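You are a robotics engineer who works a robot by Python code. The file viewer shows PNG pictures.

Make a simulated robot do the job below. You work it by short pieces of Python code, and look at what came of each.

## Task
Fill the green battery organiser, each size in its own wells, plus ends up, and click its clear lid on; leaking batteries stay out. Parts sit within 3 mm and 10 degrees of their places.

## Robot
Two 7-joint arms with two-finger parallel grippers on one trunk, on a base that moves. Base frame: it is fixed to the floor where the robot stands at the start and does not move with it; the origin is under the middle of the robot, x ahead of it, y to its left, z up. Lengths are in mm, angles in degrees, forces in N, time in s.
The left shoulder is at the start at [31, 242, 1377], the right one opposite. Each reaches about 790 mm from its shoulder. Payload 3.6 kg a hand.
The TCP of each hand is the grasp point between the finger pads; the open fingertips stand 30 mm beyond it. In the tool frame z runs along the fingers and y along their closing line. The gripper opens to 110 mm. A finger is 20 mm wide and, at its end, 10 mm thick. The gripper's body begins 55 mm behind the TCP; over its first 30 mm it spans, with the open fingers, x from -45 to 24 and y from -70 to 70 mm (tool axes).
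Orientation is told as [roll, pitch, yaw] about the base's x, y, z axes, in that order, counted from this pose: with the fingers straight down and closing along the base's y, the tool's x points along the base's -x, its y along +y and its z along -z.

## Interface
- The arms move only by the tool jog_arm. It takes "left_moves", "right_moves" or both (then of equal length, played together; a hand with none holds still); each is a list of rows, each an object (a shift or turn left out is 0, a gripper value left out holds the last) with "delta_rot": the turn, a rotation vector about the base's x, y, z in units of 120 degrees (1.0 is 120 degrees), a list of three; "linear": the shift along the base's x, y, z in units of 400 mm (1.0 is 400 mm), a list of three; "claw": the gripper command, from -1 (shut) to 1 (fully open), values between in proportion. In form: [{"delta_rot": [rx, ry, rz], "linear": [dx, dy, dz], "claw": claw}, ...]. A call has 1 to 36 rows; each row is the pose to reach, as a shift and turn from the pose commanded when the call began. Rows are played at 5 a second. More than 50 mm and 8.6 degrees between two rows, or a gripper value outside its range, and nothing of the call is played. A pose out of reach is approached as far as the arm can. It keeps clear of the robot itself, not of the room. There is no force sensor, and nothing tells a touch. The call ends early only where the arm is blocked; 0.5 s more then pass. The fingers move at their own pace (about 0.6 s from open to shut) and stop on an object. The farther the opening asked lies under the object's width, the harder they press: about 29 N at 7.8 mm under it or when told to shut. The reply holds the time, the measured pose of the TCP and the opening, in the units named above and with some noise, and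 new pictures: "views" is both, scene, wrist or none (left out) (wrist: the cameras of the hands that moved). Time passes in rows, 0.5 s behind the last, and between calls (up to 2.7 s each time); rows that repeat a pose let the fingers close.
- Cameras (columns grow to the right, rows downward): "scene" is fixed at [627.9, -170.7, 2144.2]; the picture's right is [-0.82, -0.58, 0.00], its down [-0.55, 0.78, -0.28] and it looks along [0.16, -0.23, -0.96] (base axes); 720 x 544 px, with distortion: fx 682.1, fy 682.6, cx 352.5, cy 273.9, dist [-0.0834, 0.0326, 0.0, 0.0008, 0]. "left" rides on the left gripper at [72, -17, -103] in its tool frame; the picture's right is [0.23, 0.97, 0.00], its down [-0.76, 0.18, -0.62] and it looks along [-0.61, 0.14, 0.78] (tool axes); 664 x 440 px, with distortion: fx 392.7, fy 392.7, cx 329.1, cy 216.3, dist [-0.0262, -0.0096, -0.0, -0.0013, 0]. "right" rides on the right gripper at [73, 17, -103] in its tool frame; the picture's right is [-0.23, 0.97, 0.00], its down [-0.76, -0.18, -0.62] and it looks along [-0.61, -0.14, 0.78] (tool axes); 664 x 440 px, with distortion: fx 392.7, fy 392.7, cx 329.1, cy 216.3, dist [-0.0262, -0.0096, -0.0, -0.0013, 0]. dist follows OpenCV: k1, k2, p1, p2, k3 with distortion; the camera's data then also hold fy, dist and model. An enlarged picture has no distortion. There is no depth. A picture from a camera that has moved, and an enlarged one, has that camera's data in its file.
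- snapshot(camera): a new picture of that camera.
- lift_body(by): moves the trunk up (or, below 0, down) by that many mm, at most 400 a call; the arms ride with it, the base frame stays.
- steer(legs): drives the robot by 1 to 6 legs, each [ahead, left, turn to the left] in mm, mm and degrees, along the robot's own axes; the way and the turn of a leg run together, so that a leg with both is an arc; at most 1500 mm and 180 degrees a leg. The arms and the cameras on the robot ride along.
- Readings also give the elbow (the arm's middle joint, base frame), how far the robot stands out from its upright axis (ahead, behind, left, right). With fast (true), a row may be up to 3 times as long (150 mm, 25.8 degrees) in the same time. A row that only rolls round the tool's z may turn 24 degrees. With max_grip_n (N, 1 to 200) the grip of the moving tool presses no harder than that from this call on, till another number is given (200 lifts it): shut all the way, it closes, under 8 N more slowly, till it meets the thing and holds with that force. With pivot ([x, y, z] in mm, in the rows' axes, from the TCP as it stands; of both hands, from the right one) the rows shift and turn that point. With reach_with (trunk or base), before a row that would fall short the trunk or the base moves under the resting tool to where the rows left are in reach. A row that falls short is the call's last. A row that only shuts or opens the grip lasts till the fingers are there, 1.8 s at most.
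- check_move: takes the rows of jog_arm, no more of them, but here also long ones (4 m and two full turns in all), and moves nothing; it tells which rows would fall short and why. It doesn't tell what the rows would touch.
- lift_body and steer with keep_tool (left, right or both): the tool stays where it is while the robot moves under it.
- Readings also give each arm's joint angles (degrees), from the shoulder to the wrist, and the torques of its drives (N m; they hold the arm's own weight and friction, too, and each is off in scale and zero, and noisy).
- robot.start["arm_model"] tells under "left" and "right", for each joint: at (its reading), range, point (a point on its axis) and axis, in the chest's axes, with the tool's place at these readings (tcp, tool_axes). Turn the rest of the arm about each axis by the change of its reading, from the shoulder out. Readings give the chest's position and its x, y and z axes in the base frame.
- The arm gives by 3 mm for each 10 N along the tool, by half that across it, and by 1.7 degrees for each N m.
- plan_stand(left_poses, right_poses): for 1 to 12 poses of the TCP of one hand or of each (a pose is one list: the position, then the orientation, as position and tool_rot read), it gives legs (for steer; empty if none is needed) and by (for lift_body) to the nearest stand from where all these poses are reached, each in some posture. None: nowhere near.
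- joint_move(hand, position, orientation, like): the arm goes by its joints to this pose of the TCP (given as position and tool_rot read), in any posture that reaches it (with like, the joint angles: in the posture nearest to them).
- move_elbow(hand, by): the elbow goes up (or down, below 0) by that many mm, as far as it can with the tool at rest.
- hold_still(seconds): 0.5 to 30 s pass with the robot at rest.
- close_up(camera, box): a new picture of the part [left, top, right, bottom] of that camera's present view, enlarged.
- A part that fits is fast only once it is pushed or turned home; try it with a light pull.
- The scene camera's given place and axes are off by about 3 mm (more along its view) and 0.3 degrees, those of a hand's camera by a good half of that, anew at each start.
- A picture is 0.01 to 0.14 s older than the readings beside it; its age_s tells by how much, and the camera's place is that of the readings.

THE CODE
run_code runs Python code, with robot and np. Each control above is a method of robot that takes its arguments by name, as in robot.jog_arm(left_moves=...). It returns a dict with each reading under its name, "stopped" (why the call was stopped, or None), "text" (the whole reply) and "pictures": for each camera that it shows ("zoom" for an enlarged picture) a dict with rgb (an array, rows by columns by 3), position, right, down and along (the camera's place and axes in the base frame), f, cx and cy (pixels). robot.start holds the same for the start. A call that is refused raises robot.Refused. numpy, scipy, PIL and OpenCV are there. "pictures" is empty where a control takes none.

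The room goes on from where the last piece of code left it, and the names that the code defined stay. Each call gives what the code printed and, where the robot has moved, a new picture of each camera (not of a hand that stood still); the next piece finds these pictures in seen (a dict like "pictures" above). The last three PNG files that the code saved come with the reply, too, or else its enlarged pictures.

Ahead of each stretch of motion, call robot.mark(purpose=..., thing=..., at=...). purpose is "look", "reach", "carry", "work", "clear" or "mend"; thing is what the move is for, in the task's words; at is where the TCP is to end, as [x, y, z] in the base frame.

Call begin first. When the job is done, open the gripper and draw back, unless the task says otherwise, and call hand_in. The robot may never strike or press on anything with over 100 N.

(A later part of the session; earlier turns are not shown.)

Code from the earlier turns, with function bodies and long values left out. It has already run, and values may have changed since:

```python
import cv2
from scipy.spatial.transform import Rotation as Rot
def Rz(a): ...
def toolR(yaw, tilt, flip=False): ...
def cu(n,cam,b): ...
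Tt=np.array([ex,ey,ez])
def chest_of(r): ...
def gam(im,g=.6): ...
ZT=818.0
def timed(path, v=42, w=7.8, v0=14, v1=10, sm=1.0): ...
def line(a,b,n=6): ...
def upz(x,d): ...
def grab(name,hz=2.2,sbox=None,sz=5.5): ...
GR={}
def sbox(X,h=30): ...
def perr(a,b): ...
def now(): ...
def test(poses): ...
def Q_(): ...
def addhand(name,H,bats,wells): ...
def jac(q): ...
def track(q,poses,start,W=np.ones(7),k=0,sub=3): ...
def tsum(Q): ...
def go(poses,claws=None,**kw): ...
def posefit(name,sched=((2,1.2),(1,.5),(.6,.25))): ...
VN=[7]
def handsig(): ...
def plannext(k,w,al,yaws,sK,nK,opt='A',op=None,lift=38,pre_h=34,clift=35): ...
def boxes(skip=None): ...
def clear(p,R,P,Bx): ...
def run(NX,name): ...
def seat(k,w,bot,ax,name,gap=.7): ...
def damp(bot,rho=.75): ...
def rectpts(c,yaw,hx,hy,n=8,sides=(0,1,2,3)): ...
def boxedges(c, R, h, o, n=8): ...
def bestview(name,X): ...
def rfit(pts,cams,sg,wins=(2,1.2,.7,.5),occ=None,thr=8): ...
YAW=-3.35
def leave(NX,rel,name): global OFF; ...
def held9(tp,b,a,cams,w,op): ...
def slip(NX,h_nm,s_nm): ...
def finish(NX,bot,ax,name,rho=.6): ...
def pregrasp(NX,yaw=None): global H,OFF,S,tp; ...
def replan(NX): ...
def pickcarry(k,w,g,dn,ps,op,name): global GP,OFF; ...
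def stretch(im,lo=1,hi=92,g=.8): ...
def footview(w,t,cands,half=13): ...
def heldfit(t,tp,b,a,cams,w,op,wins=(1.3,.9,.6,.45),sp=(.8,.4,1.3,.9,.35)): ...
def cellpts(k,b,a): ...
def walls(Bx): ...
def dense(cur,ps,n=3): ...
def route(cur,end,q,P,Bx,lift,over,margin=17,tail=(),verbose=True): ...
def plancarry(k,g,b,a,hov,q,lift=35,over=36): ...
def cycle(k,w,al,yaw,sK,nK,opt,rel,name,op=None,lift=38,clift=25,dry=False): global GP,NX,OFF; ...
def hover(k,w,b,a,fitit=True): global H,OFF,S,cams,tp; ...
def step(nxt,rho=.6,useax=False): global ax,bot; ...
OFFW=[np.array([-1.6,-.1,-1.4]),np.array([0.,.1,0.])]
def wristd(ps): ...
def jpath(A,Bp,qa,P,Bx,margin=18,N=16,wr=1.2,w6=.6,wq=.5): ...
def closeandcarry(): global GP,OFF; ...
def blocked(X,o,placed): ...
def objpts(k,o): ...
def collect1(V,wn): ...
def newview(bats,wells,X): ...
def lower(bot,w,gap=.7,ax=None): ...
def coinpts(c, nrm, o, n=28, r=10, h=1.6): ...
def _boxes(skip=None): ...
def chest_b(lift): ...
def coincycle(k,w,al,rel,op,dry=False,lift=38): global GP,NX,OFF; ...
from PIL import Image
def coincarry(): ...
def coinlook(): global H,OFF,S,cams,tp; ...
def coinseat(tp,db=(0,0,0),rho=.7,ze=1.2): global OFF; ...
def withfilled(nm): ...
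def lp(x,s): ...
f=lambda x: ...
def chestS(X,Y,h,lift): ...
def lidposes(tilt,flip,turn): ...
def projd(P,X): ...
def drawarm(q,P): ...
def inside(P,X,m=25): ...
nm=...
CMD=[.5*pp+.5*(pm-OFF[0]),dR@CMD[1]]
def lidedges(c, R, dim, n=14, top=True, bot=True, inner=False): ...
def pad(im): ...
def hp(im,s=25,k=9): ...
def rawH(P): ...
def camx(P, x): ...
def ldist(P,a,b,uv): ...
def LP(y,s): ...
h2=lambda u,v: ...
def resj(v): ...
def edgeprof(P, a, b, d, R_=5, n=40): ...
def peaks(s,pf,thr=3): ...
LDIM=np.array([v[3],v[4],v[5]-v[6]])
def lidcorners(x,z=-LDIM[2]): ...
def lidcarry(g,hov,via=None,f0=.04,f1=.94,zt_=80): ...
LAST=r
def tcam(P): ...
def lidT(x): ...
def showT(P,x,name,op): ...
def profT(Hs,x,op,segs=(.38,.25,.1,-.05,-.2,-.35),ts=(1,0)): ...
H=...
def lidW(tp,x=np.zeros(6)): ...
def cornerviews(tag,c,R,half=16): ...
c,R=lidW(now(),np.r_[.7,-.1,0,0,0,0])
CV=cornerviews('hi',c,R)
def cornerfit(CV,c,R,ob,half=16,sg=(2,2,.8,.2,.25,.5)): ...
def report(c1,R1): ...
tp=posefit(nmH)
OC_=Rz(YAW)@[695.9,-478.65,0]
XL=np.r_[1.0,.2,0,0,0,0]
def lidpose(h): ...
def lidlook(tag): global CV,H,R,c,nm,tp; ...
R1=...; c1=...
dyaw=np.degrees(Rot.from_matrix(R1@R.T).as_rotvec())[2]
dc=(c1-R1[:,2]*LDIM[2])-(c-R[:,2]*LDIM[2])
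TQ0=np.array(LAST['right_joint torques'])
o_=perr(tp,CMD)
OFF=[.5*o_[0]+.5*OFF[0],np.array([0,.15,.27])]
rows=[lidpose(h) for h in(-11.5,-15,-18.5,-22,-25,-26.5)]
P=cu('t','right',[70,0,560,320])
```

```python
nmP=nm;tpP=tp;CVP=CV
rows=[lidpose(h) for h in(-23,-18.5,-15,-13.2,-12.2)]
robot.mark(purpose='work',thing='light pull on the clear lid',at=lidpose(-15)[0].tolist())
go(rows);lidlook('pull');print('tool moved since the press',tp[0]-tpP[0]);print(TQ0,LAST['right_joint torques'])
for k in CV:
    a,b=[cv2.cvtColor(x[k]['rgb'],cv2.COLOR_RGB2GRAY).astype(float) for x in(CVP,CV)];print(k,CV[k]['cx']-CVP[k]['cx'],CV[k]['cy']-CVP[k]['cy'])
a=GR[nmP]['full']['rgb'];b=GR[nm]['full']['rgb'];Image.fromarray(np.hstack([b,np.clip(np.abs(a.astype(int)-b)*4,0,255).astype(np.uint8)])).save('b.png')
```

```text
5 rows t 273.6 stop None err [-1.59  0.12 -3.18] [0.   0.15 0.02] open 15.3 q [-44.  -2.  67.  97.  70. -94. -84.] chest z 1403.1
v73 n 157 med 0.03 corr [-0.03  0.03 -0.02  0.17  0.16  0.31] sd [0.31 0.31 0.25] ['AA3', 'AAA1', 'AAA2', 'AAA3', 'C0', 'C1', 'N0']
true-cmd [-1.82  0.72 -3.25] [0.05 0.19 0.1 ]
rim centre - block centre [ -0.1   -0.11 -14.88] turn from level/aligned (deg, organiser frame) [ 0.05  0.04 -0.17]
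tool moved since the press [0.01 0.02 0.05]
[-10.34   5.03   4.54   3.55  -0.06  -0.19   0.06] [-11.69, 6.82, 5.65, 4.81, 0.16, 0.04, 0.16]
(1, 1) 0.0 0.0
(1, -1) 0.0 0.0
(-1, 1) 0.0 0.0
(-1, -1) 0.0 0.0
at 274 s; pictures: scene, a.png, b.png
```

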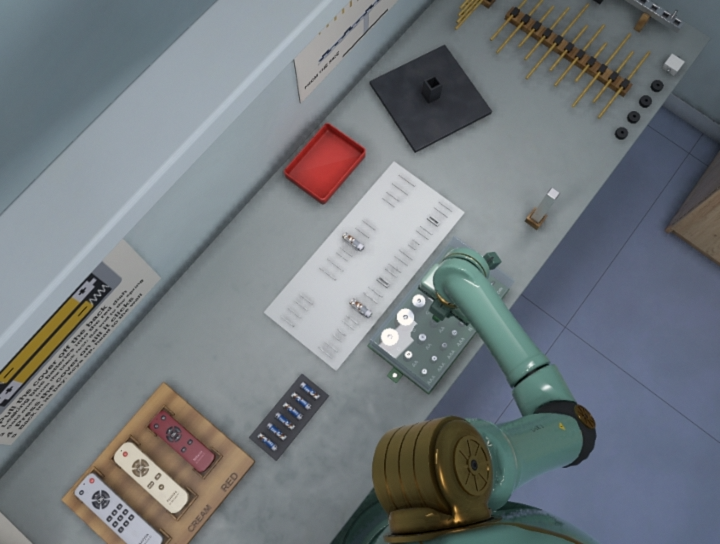

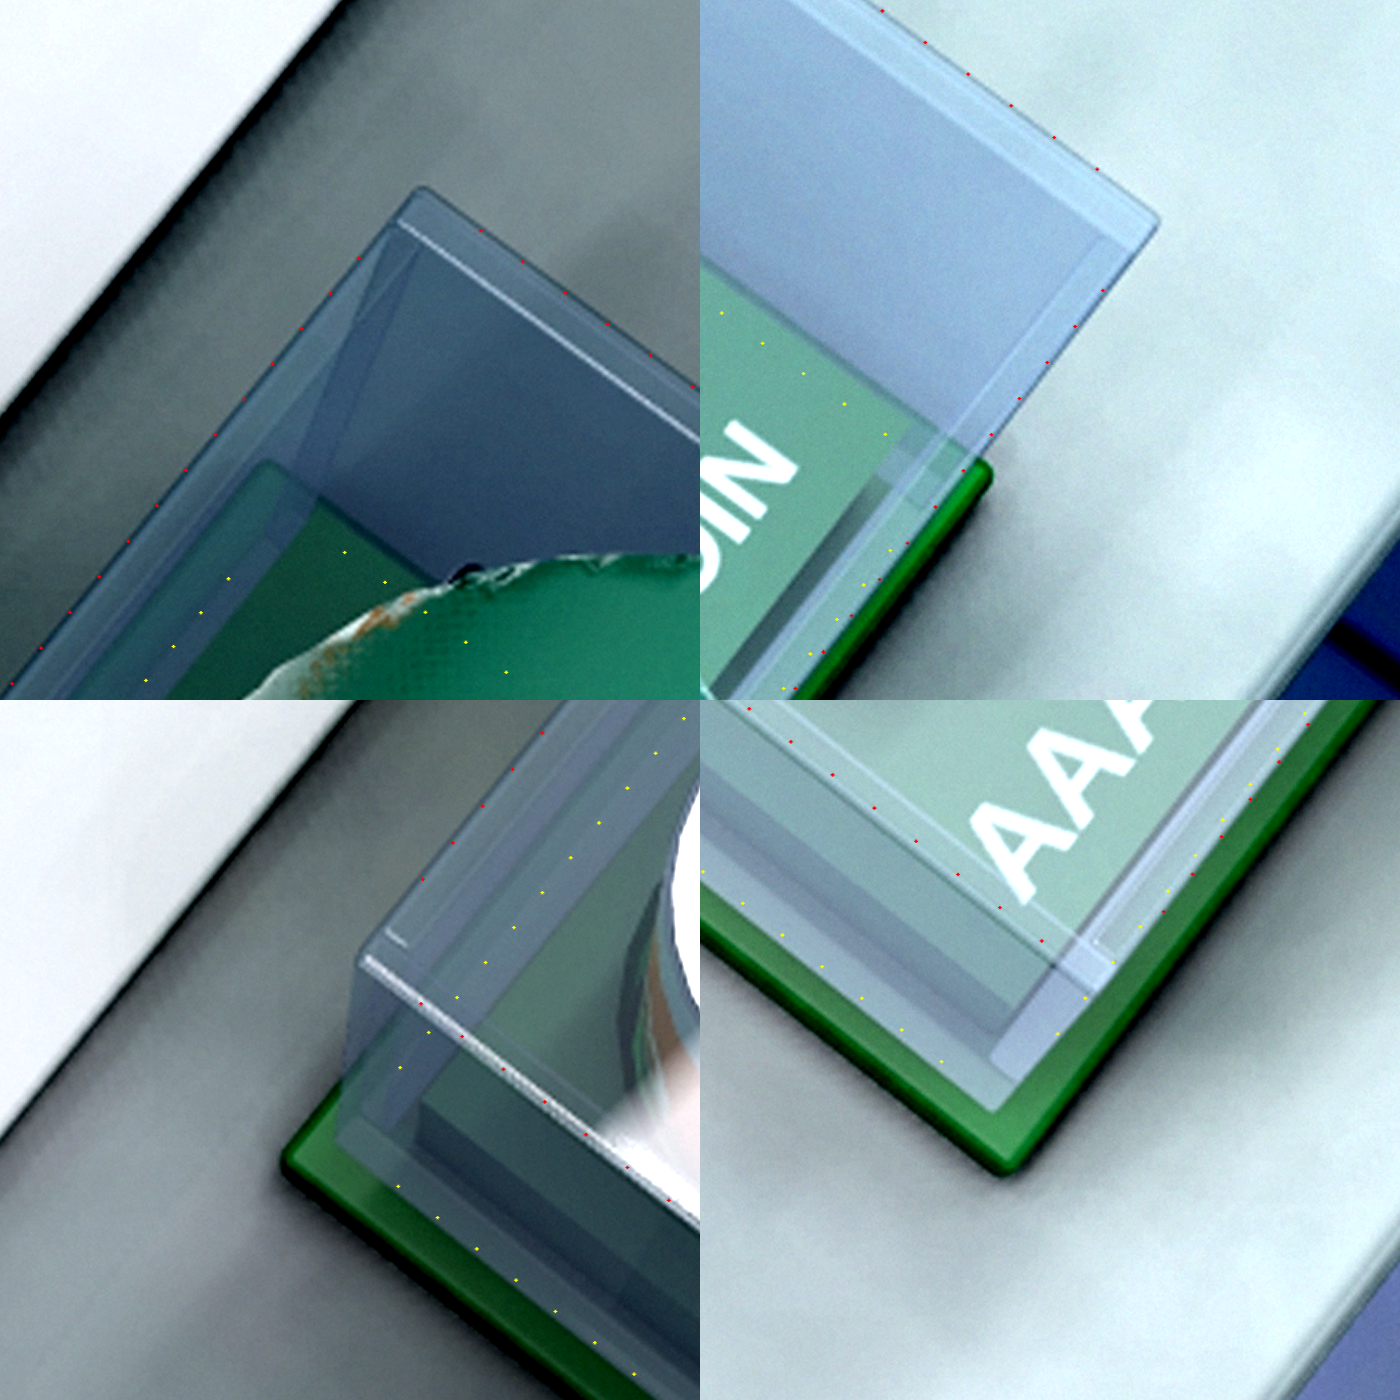

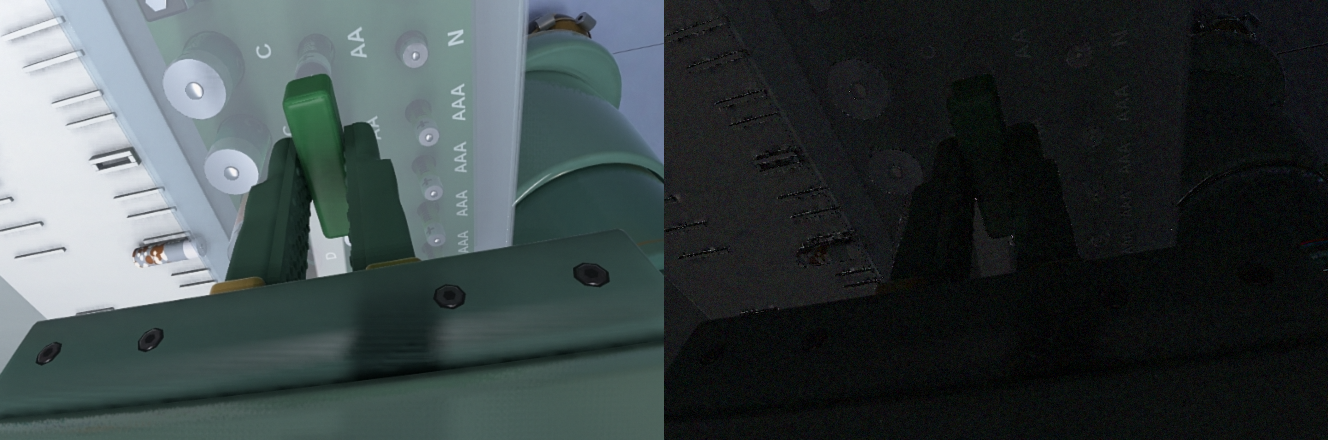

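```python
CH=chest_of(LAST);cur=now();end=(cur[0]+Tt.T@[-20,-130,105],cur[1])
rows=[cur]+timed([cur]+line(cur,upz(cur,45),3)+line(upz(cur,45),end,4),v=40,sm=.8)
print(np.round([x[0] for x in rows]));print(tsum(track(Q_(),rows,cur,k=.006)));msg=test(rows);print(msg)
if msg.startswith('every'):
    robot.mark(purpose='clear',thing='clear lid',at=end[0].tolist())
    go(rows,[45,60,80]+[110]*(len(rows)-3))
    P=cu('fin','scene',sbox(OC_+[0,0,845],85));Image.fromarray(gam(P['rgb'],.85)).save('b.png')
    CV=cornerviews('fin',c,R)
    s0=robot.start['pictures']['scene']['rgb'];s1=robot.snapshot(camera='scene')['pictures']['scene']['rgb']
    Image.fromarray(np.hstack([s1,np.clip(np.abs(cv2.GaussianBlur(s0,(0,0),1).astype(int)-cv2.GaussianBlur(s1,(0,0),1))*3,0,255).astype(np.uint8)])).save('c.png')
```

```text
[[ 667. -518.  908.]
 [ 667. -518.  922.]
 [ 667. -519.  944.]
 [ 662. -538.  962.]
 [ 656. -570.  977.]
 [ 649. -599.  990.]
 [ 644. -621. 1001.]
 [ 641. -636. 1008.]
 [ 639. -646. 1013.]]
tracked end [ -58.    8.   81.   87.   92. -102.  -92.] min margin [ 8. 21. 66. 40. 72. 62. 80.] q6max -94
every row is in reach
9 rows t 276.1 stop None err [-0.97 -0.49 -0.18] [0.2  0.14 0.02] open 109.7 q [ -52.    8.   88.   86.   89. -110.  -92.] chest z 1401.4
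at 276 s; pictures: scene, right, b.png, a.png, c.png
```

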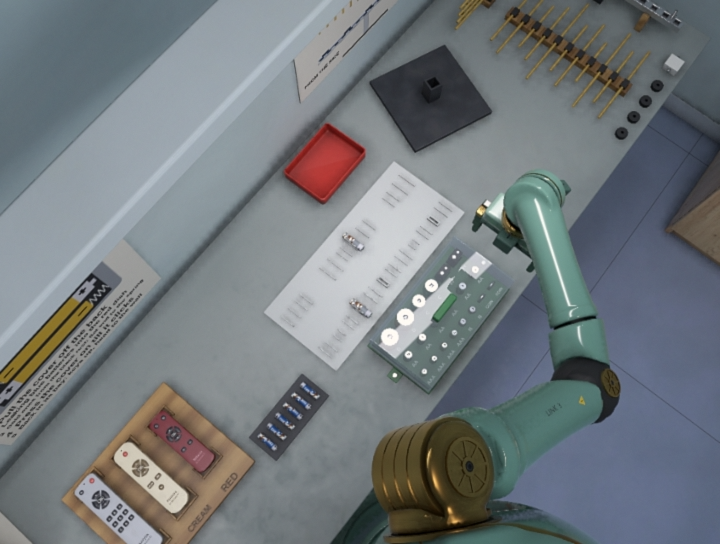

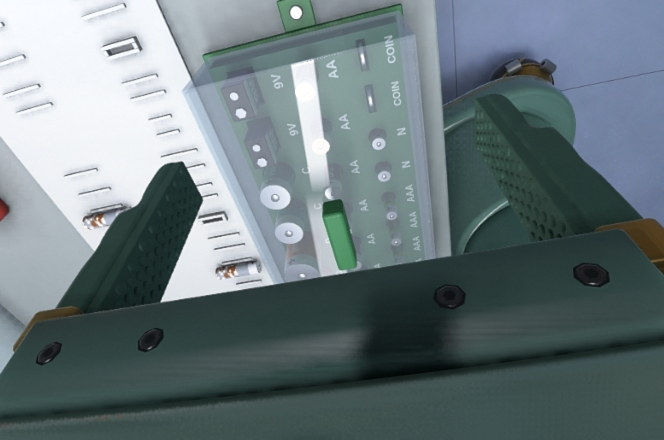

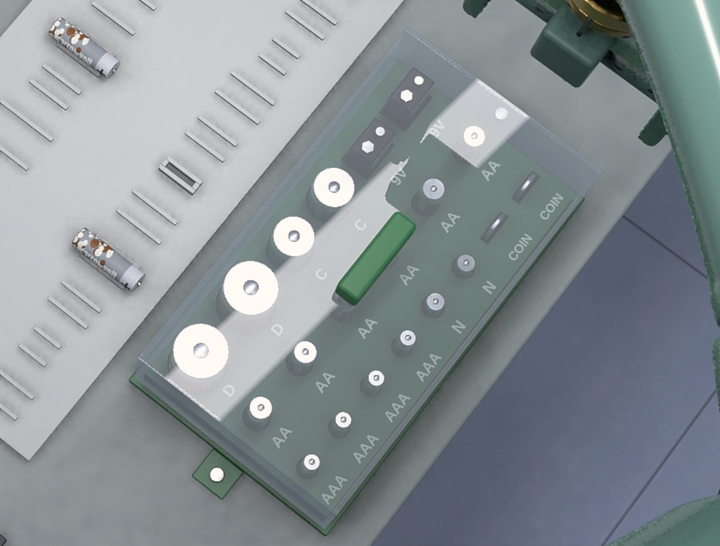

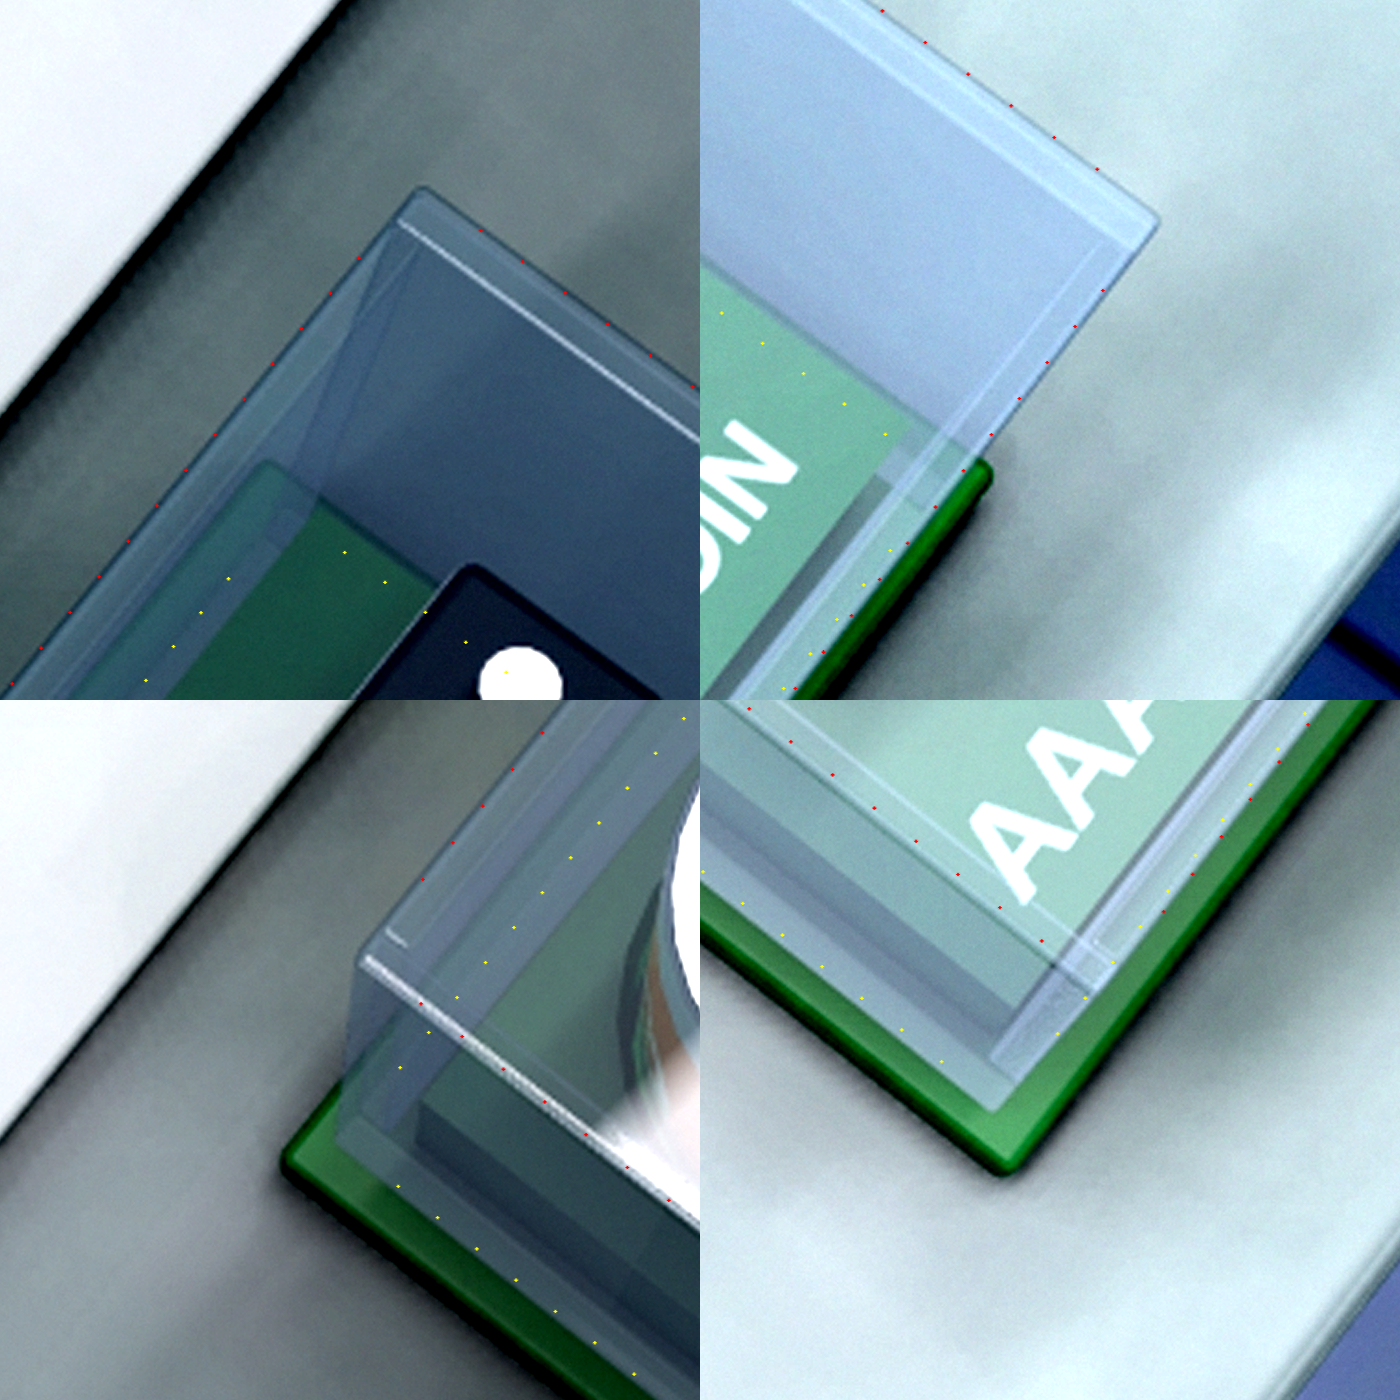

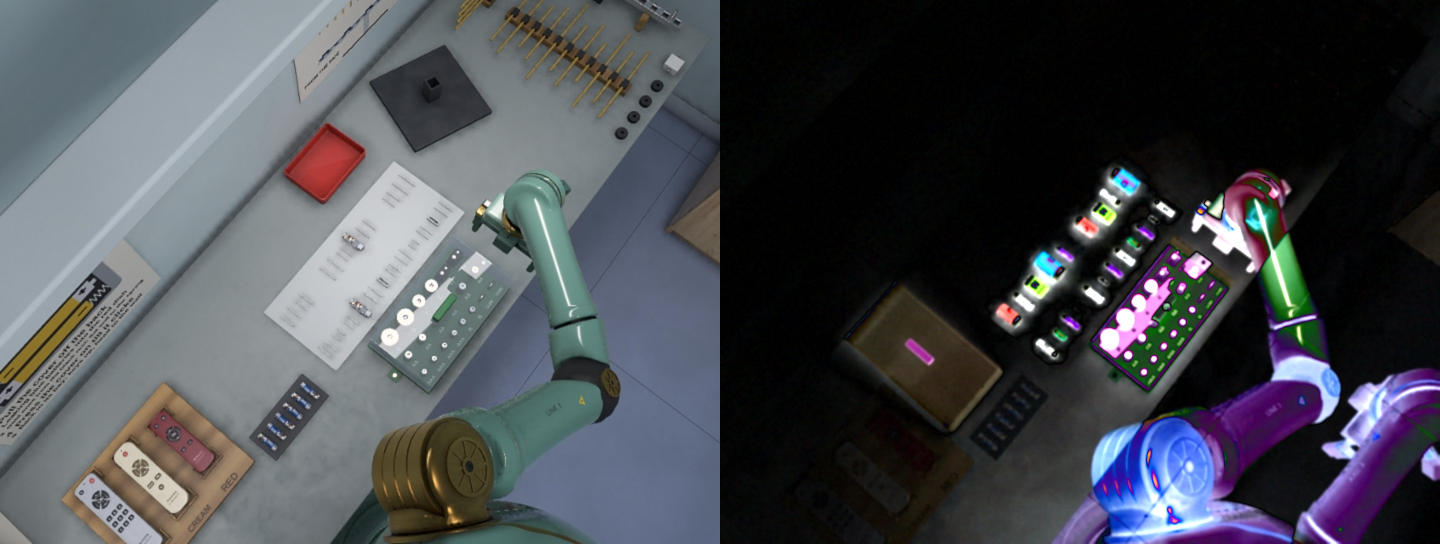

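Request:
hand_in()

```text
Handed in.
```

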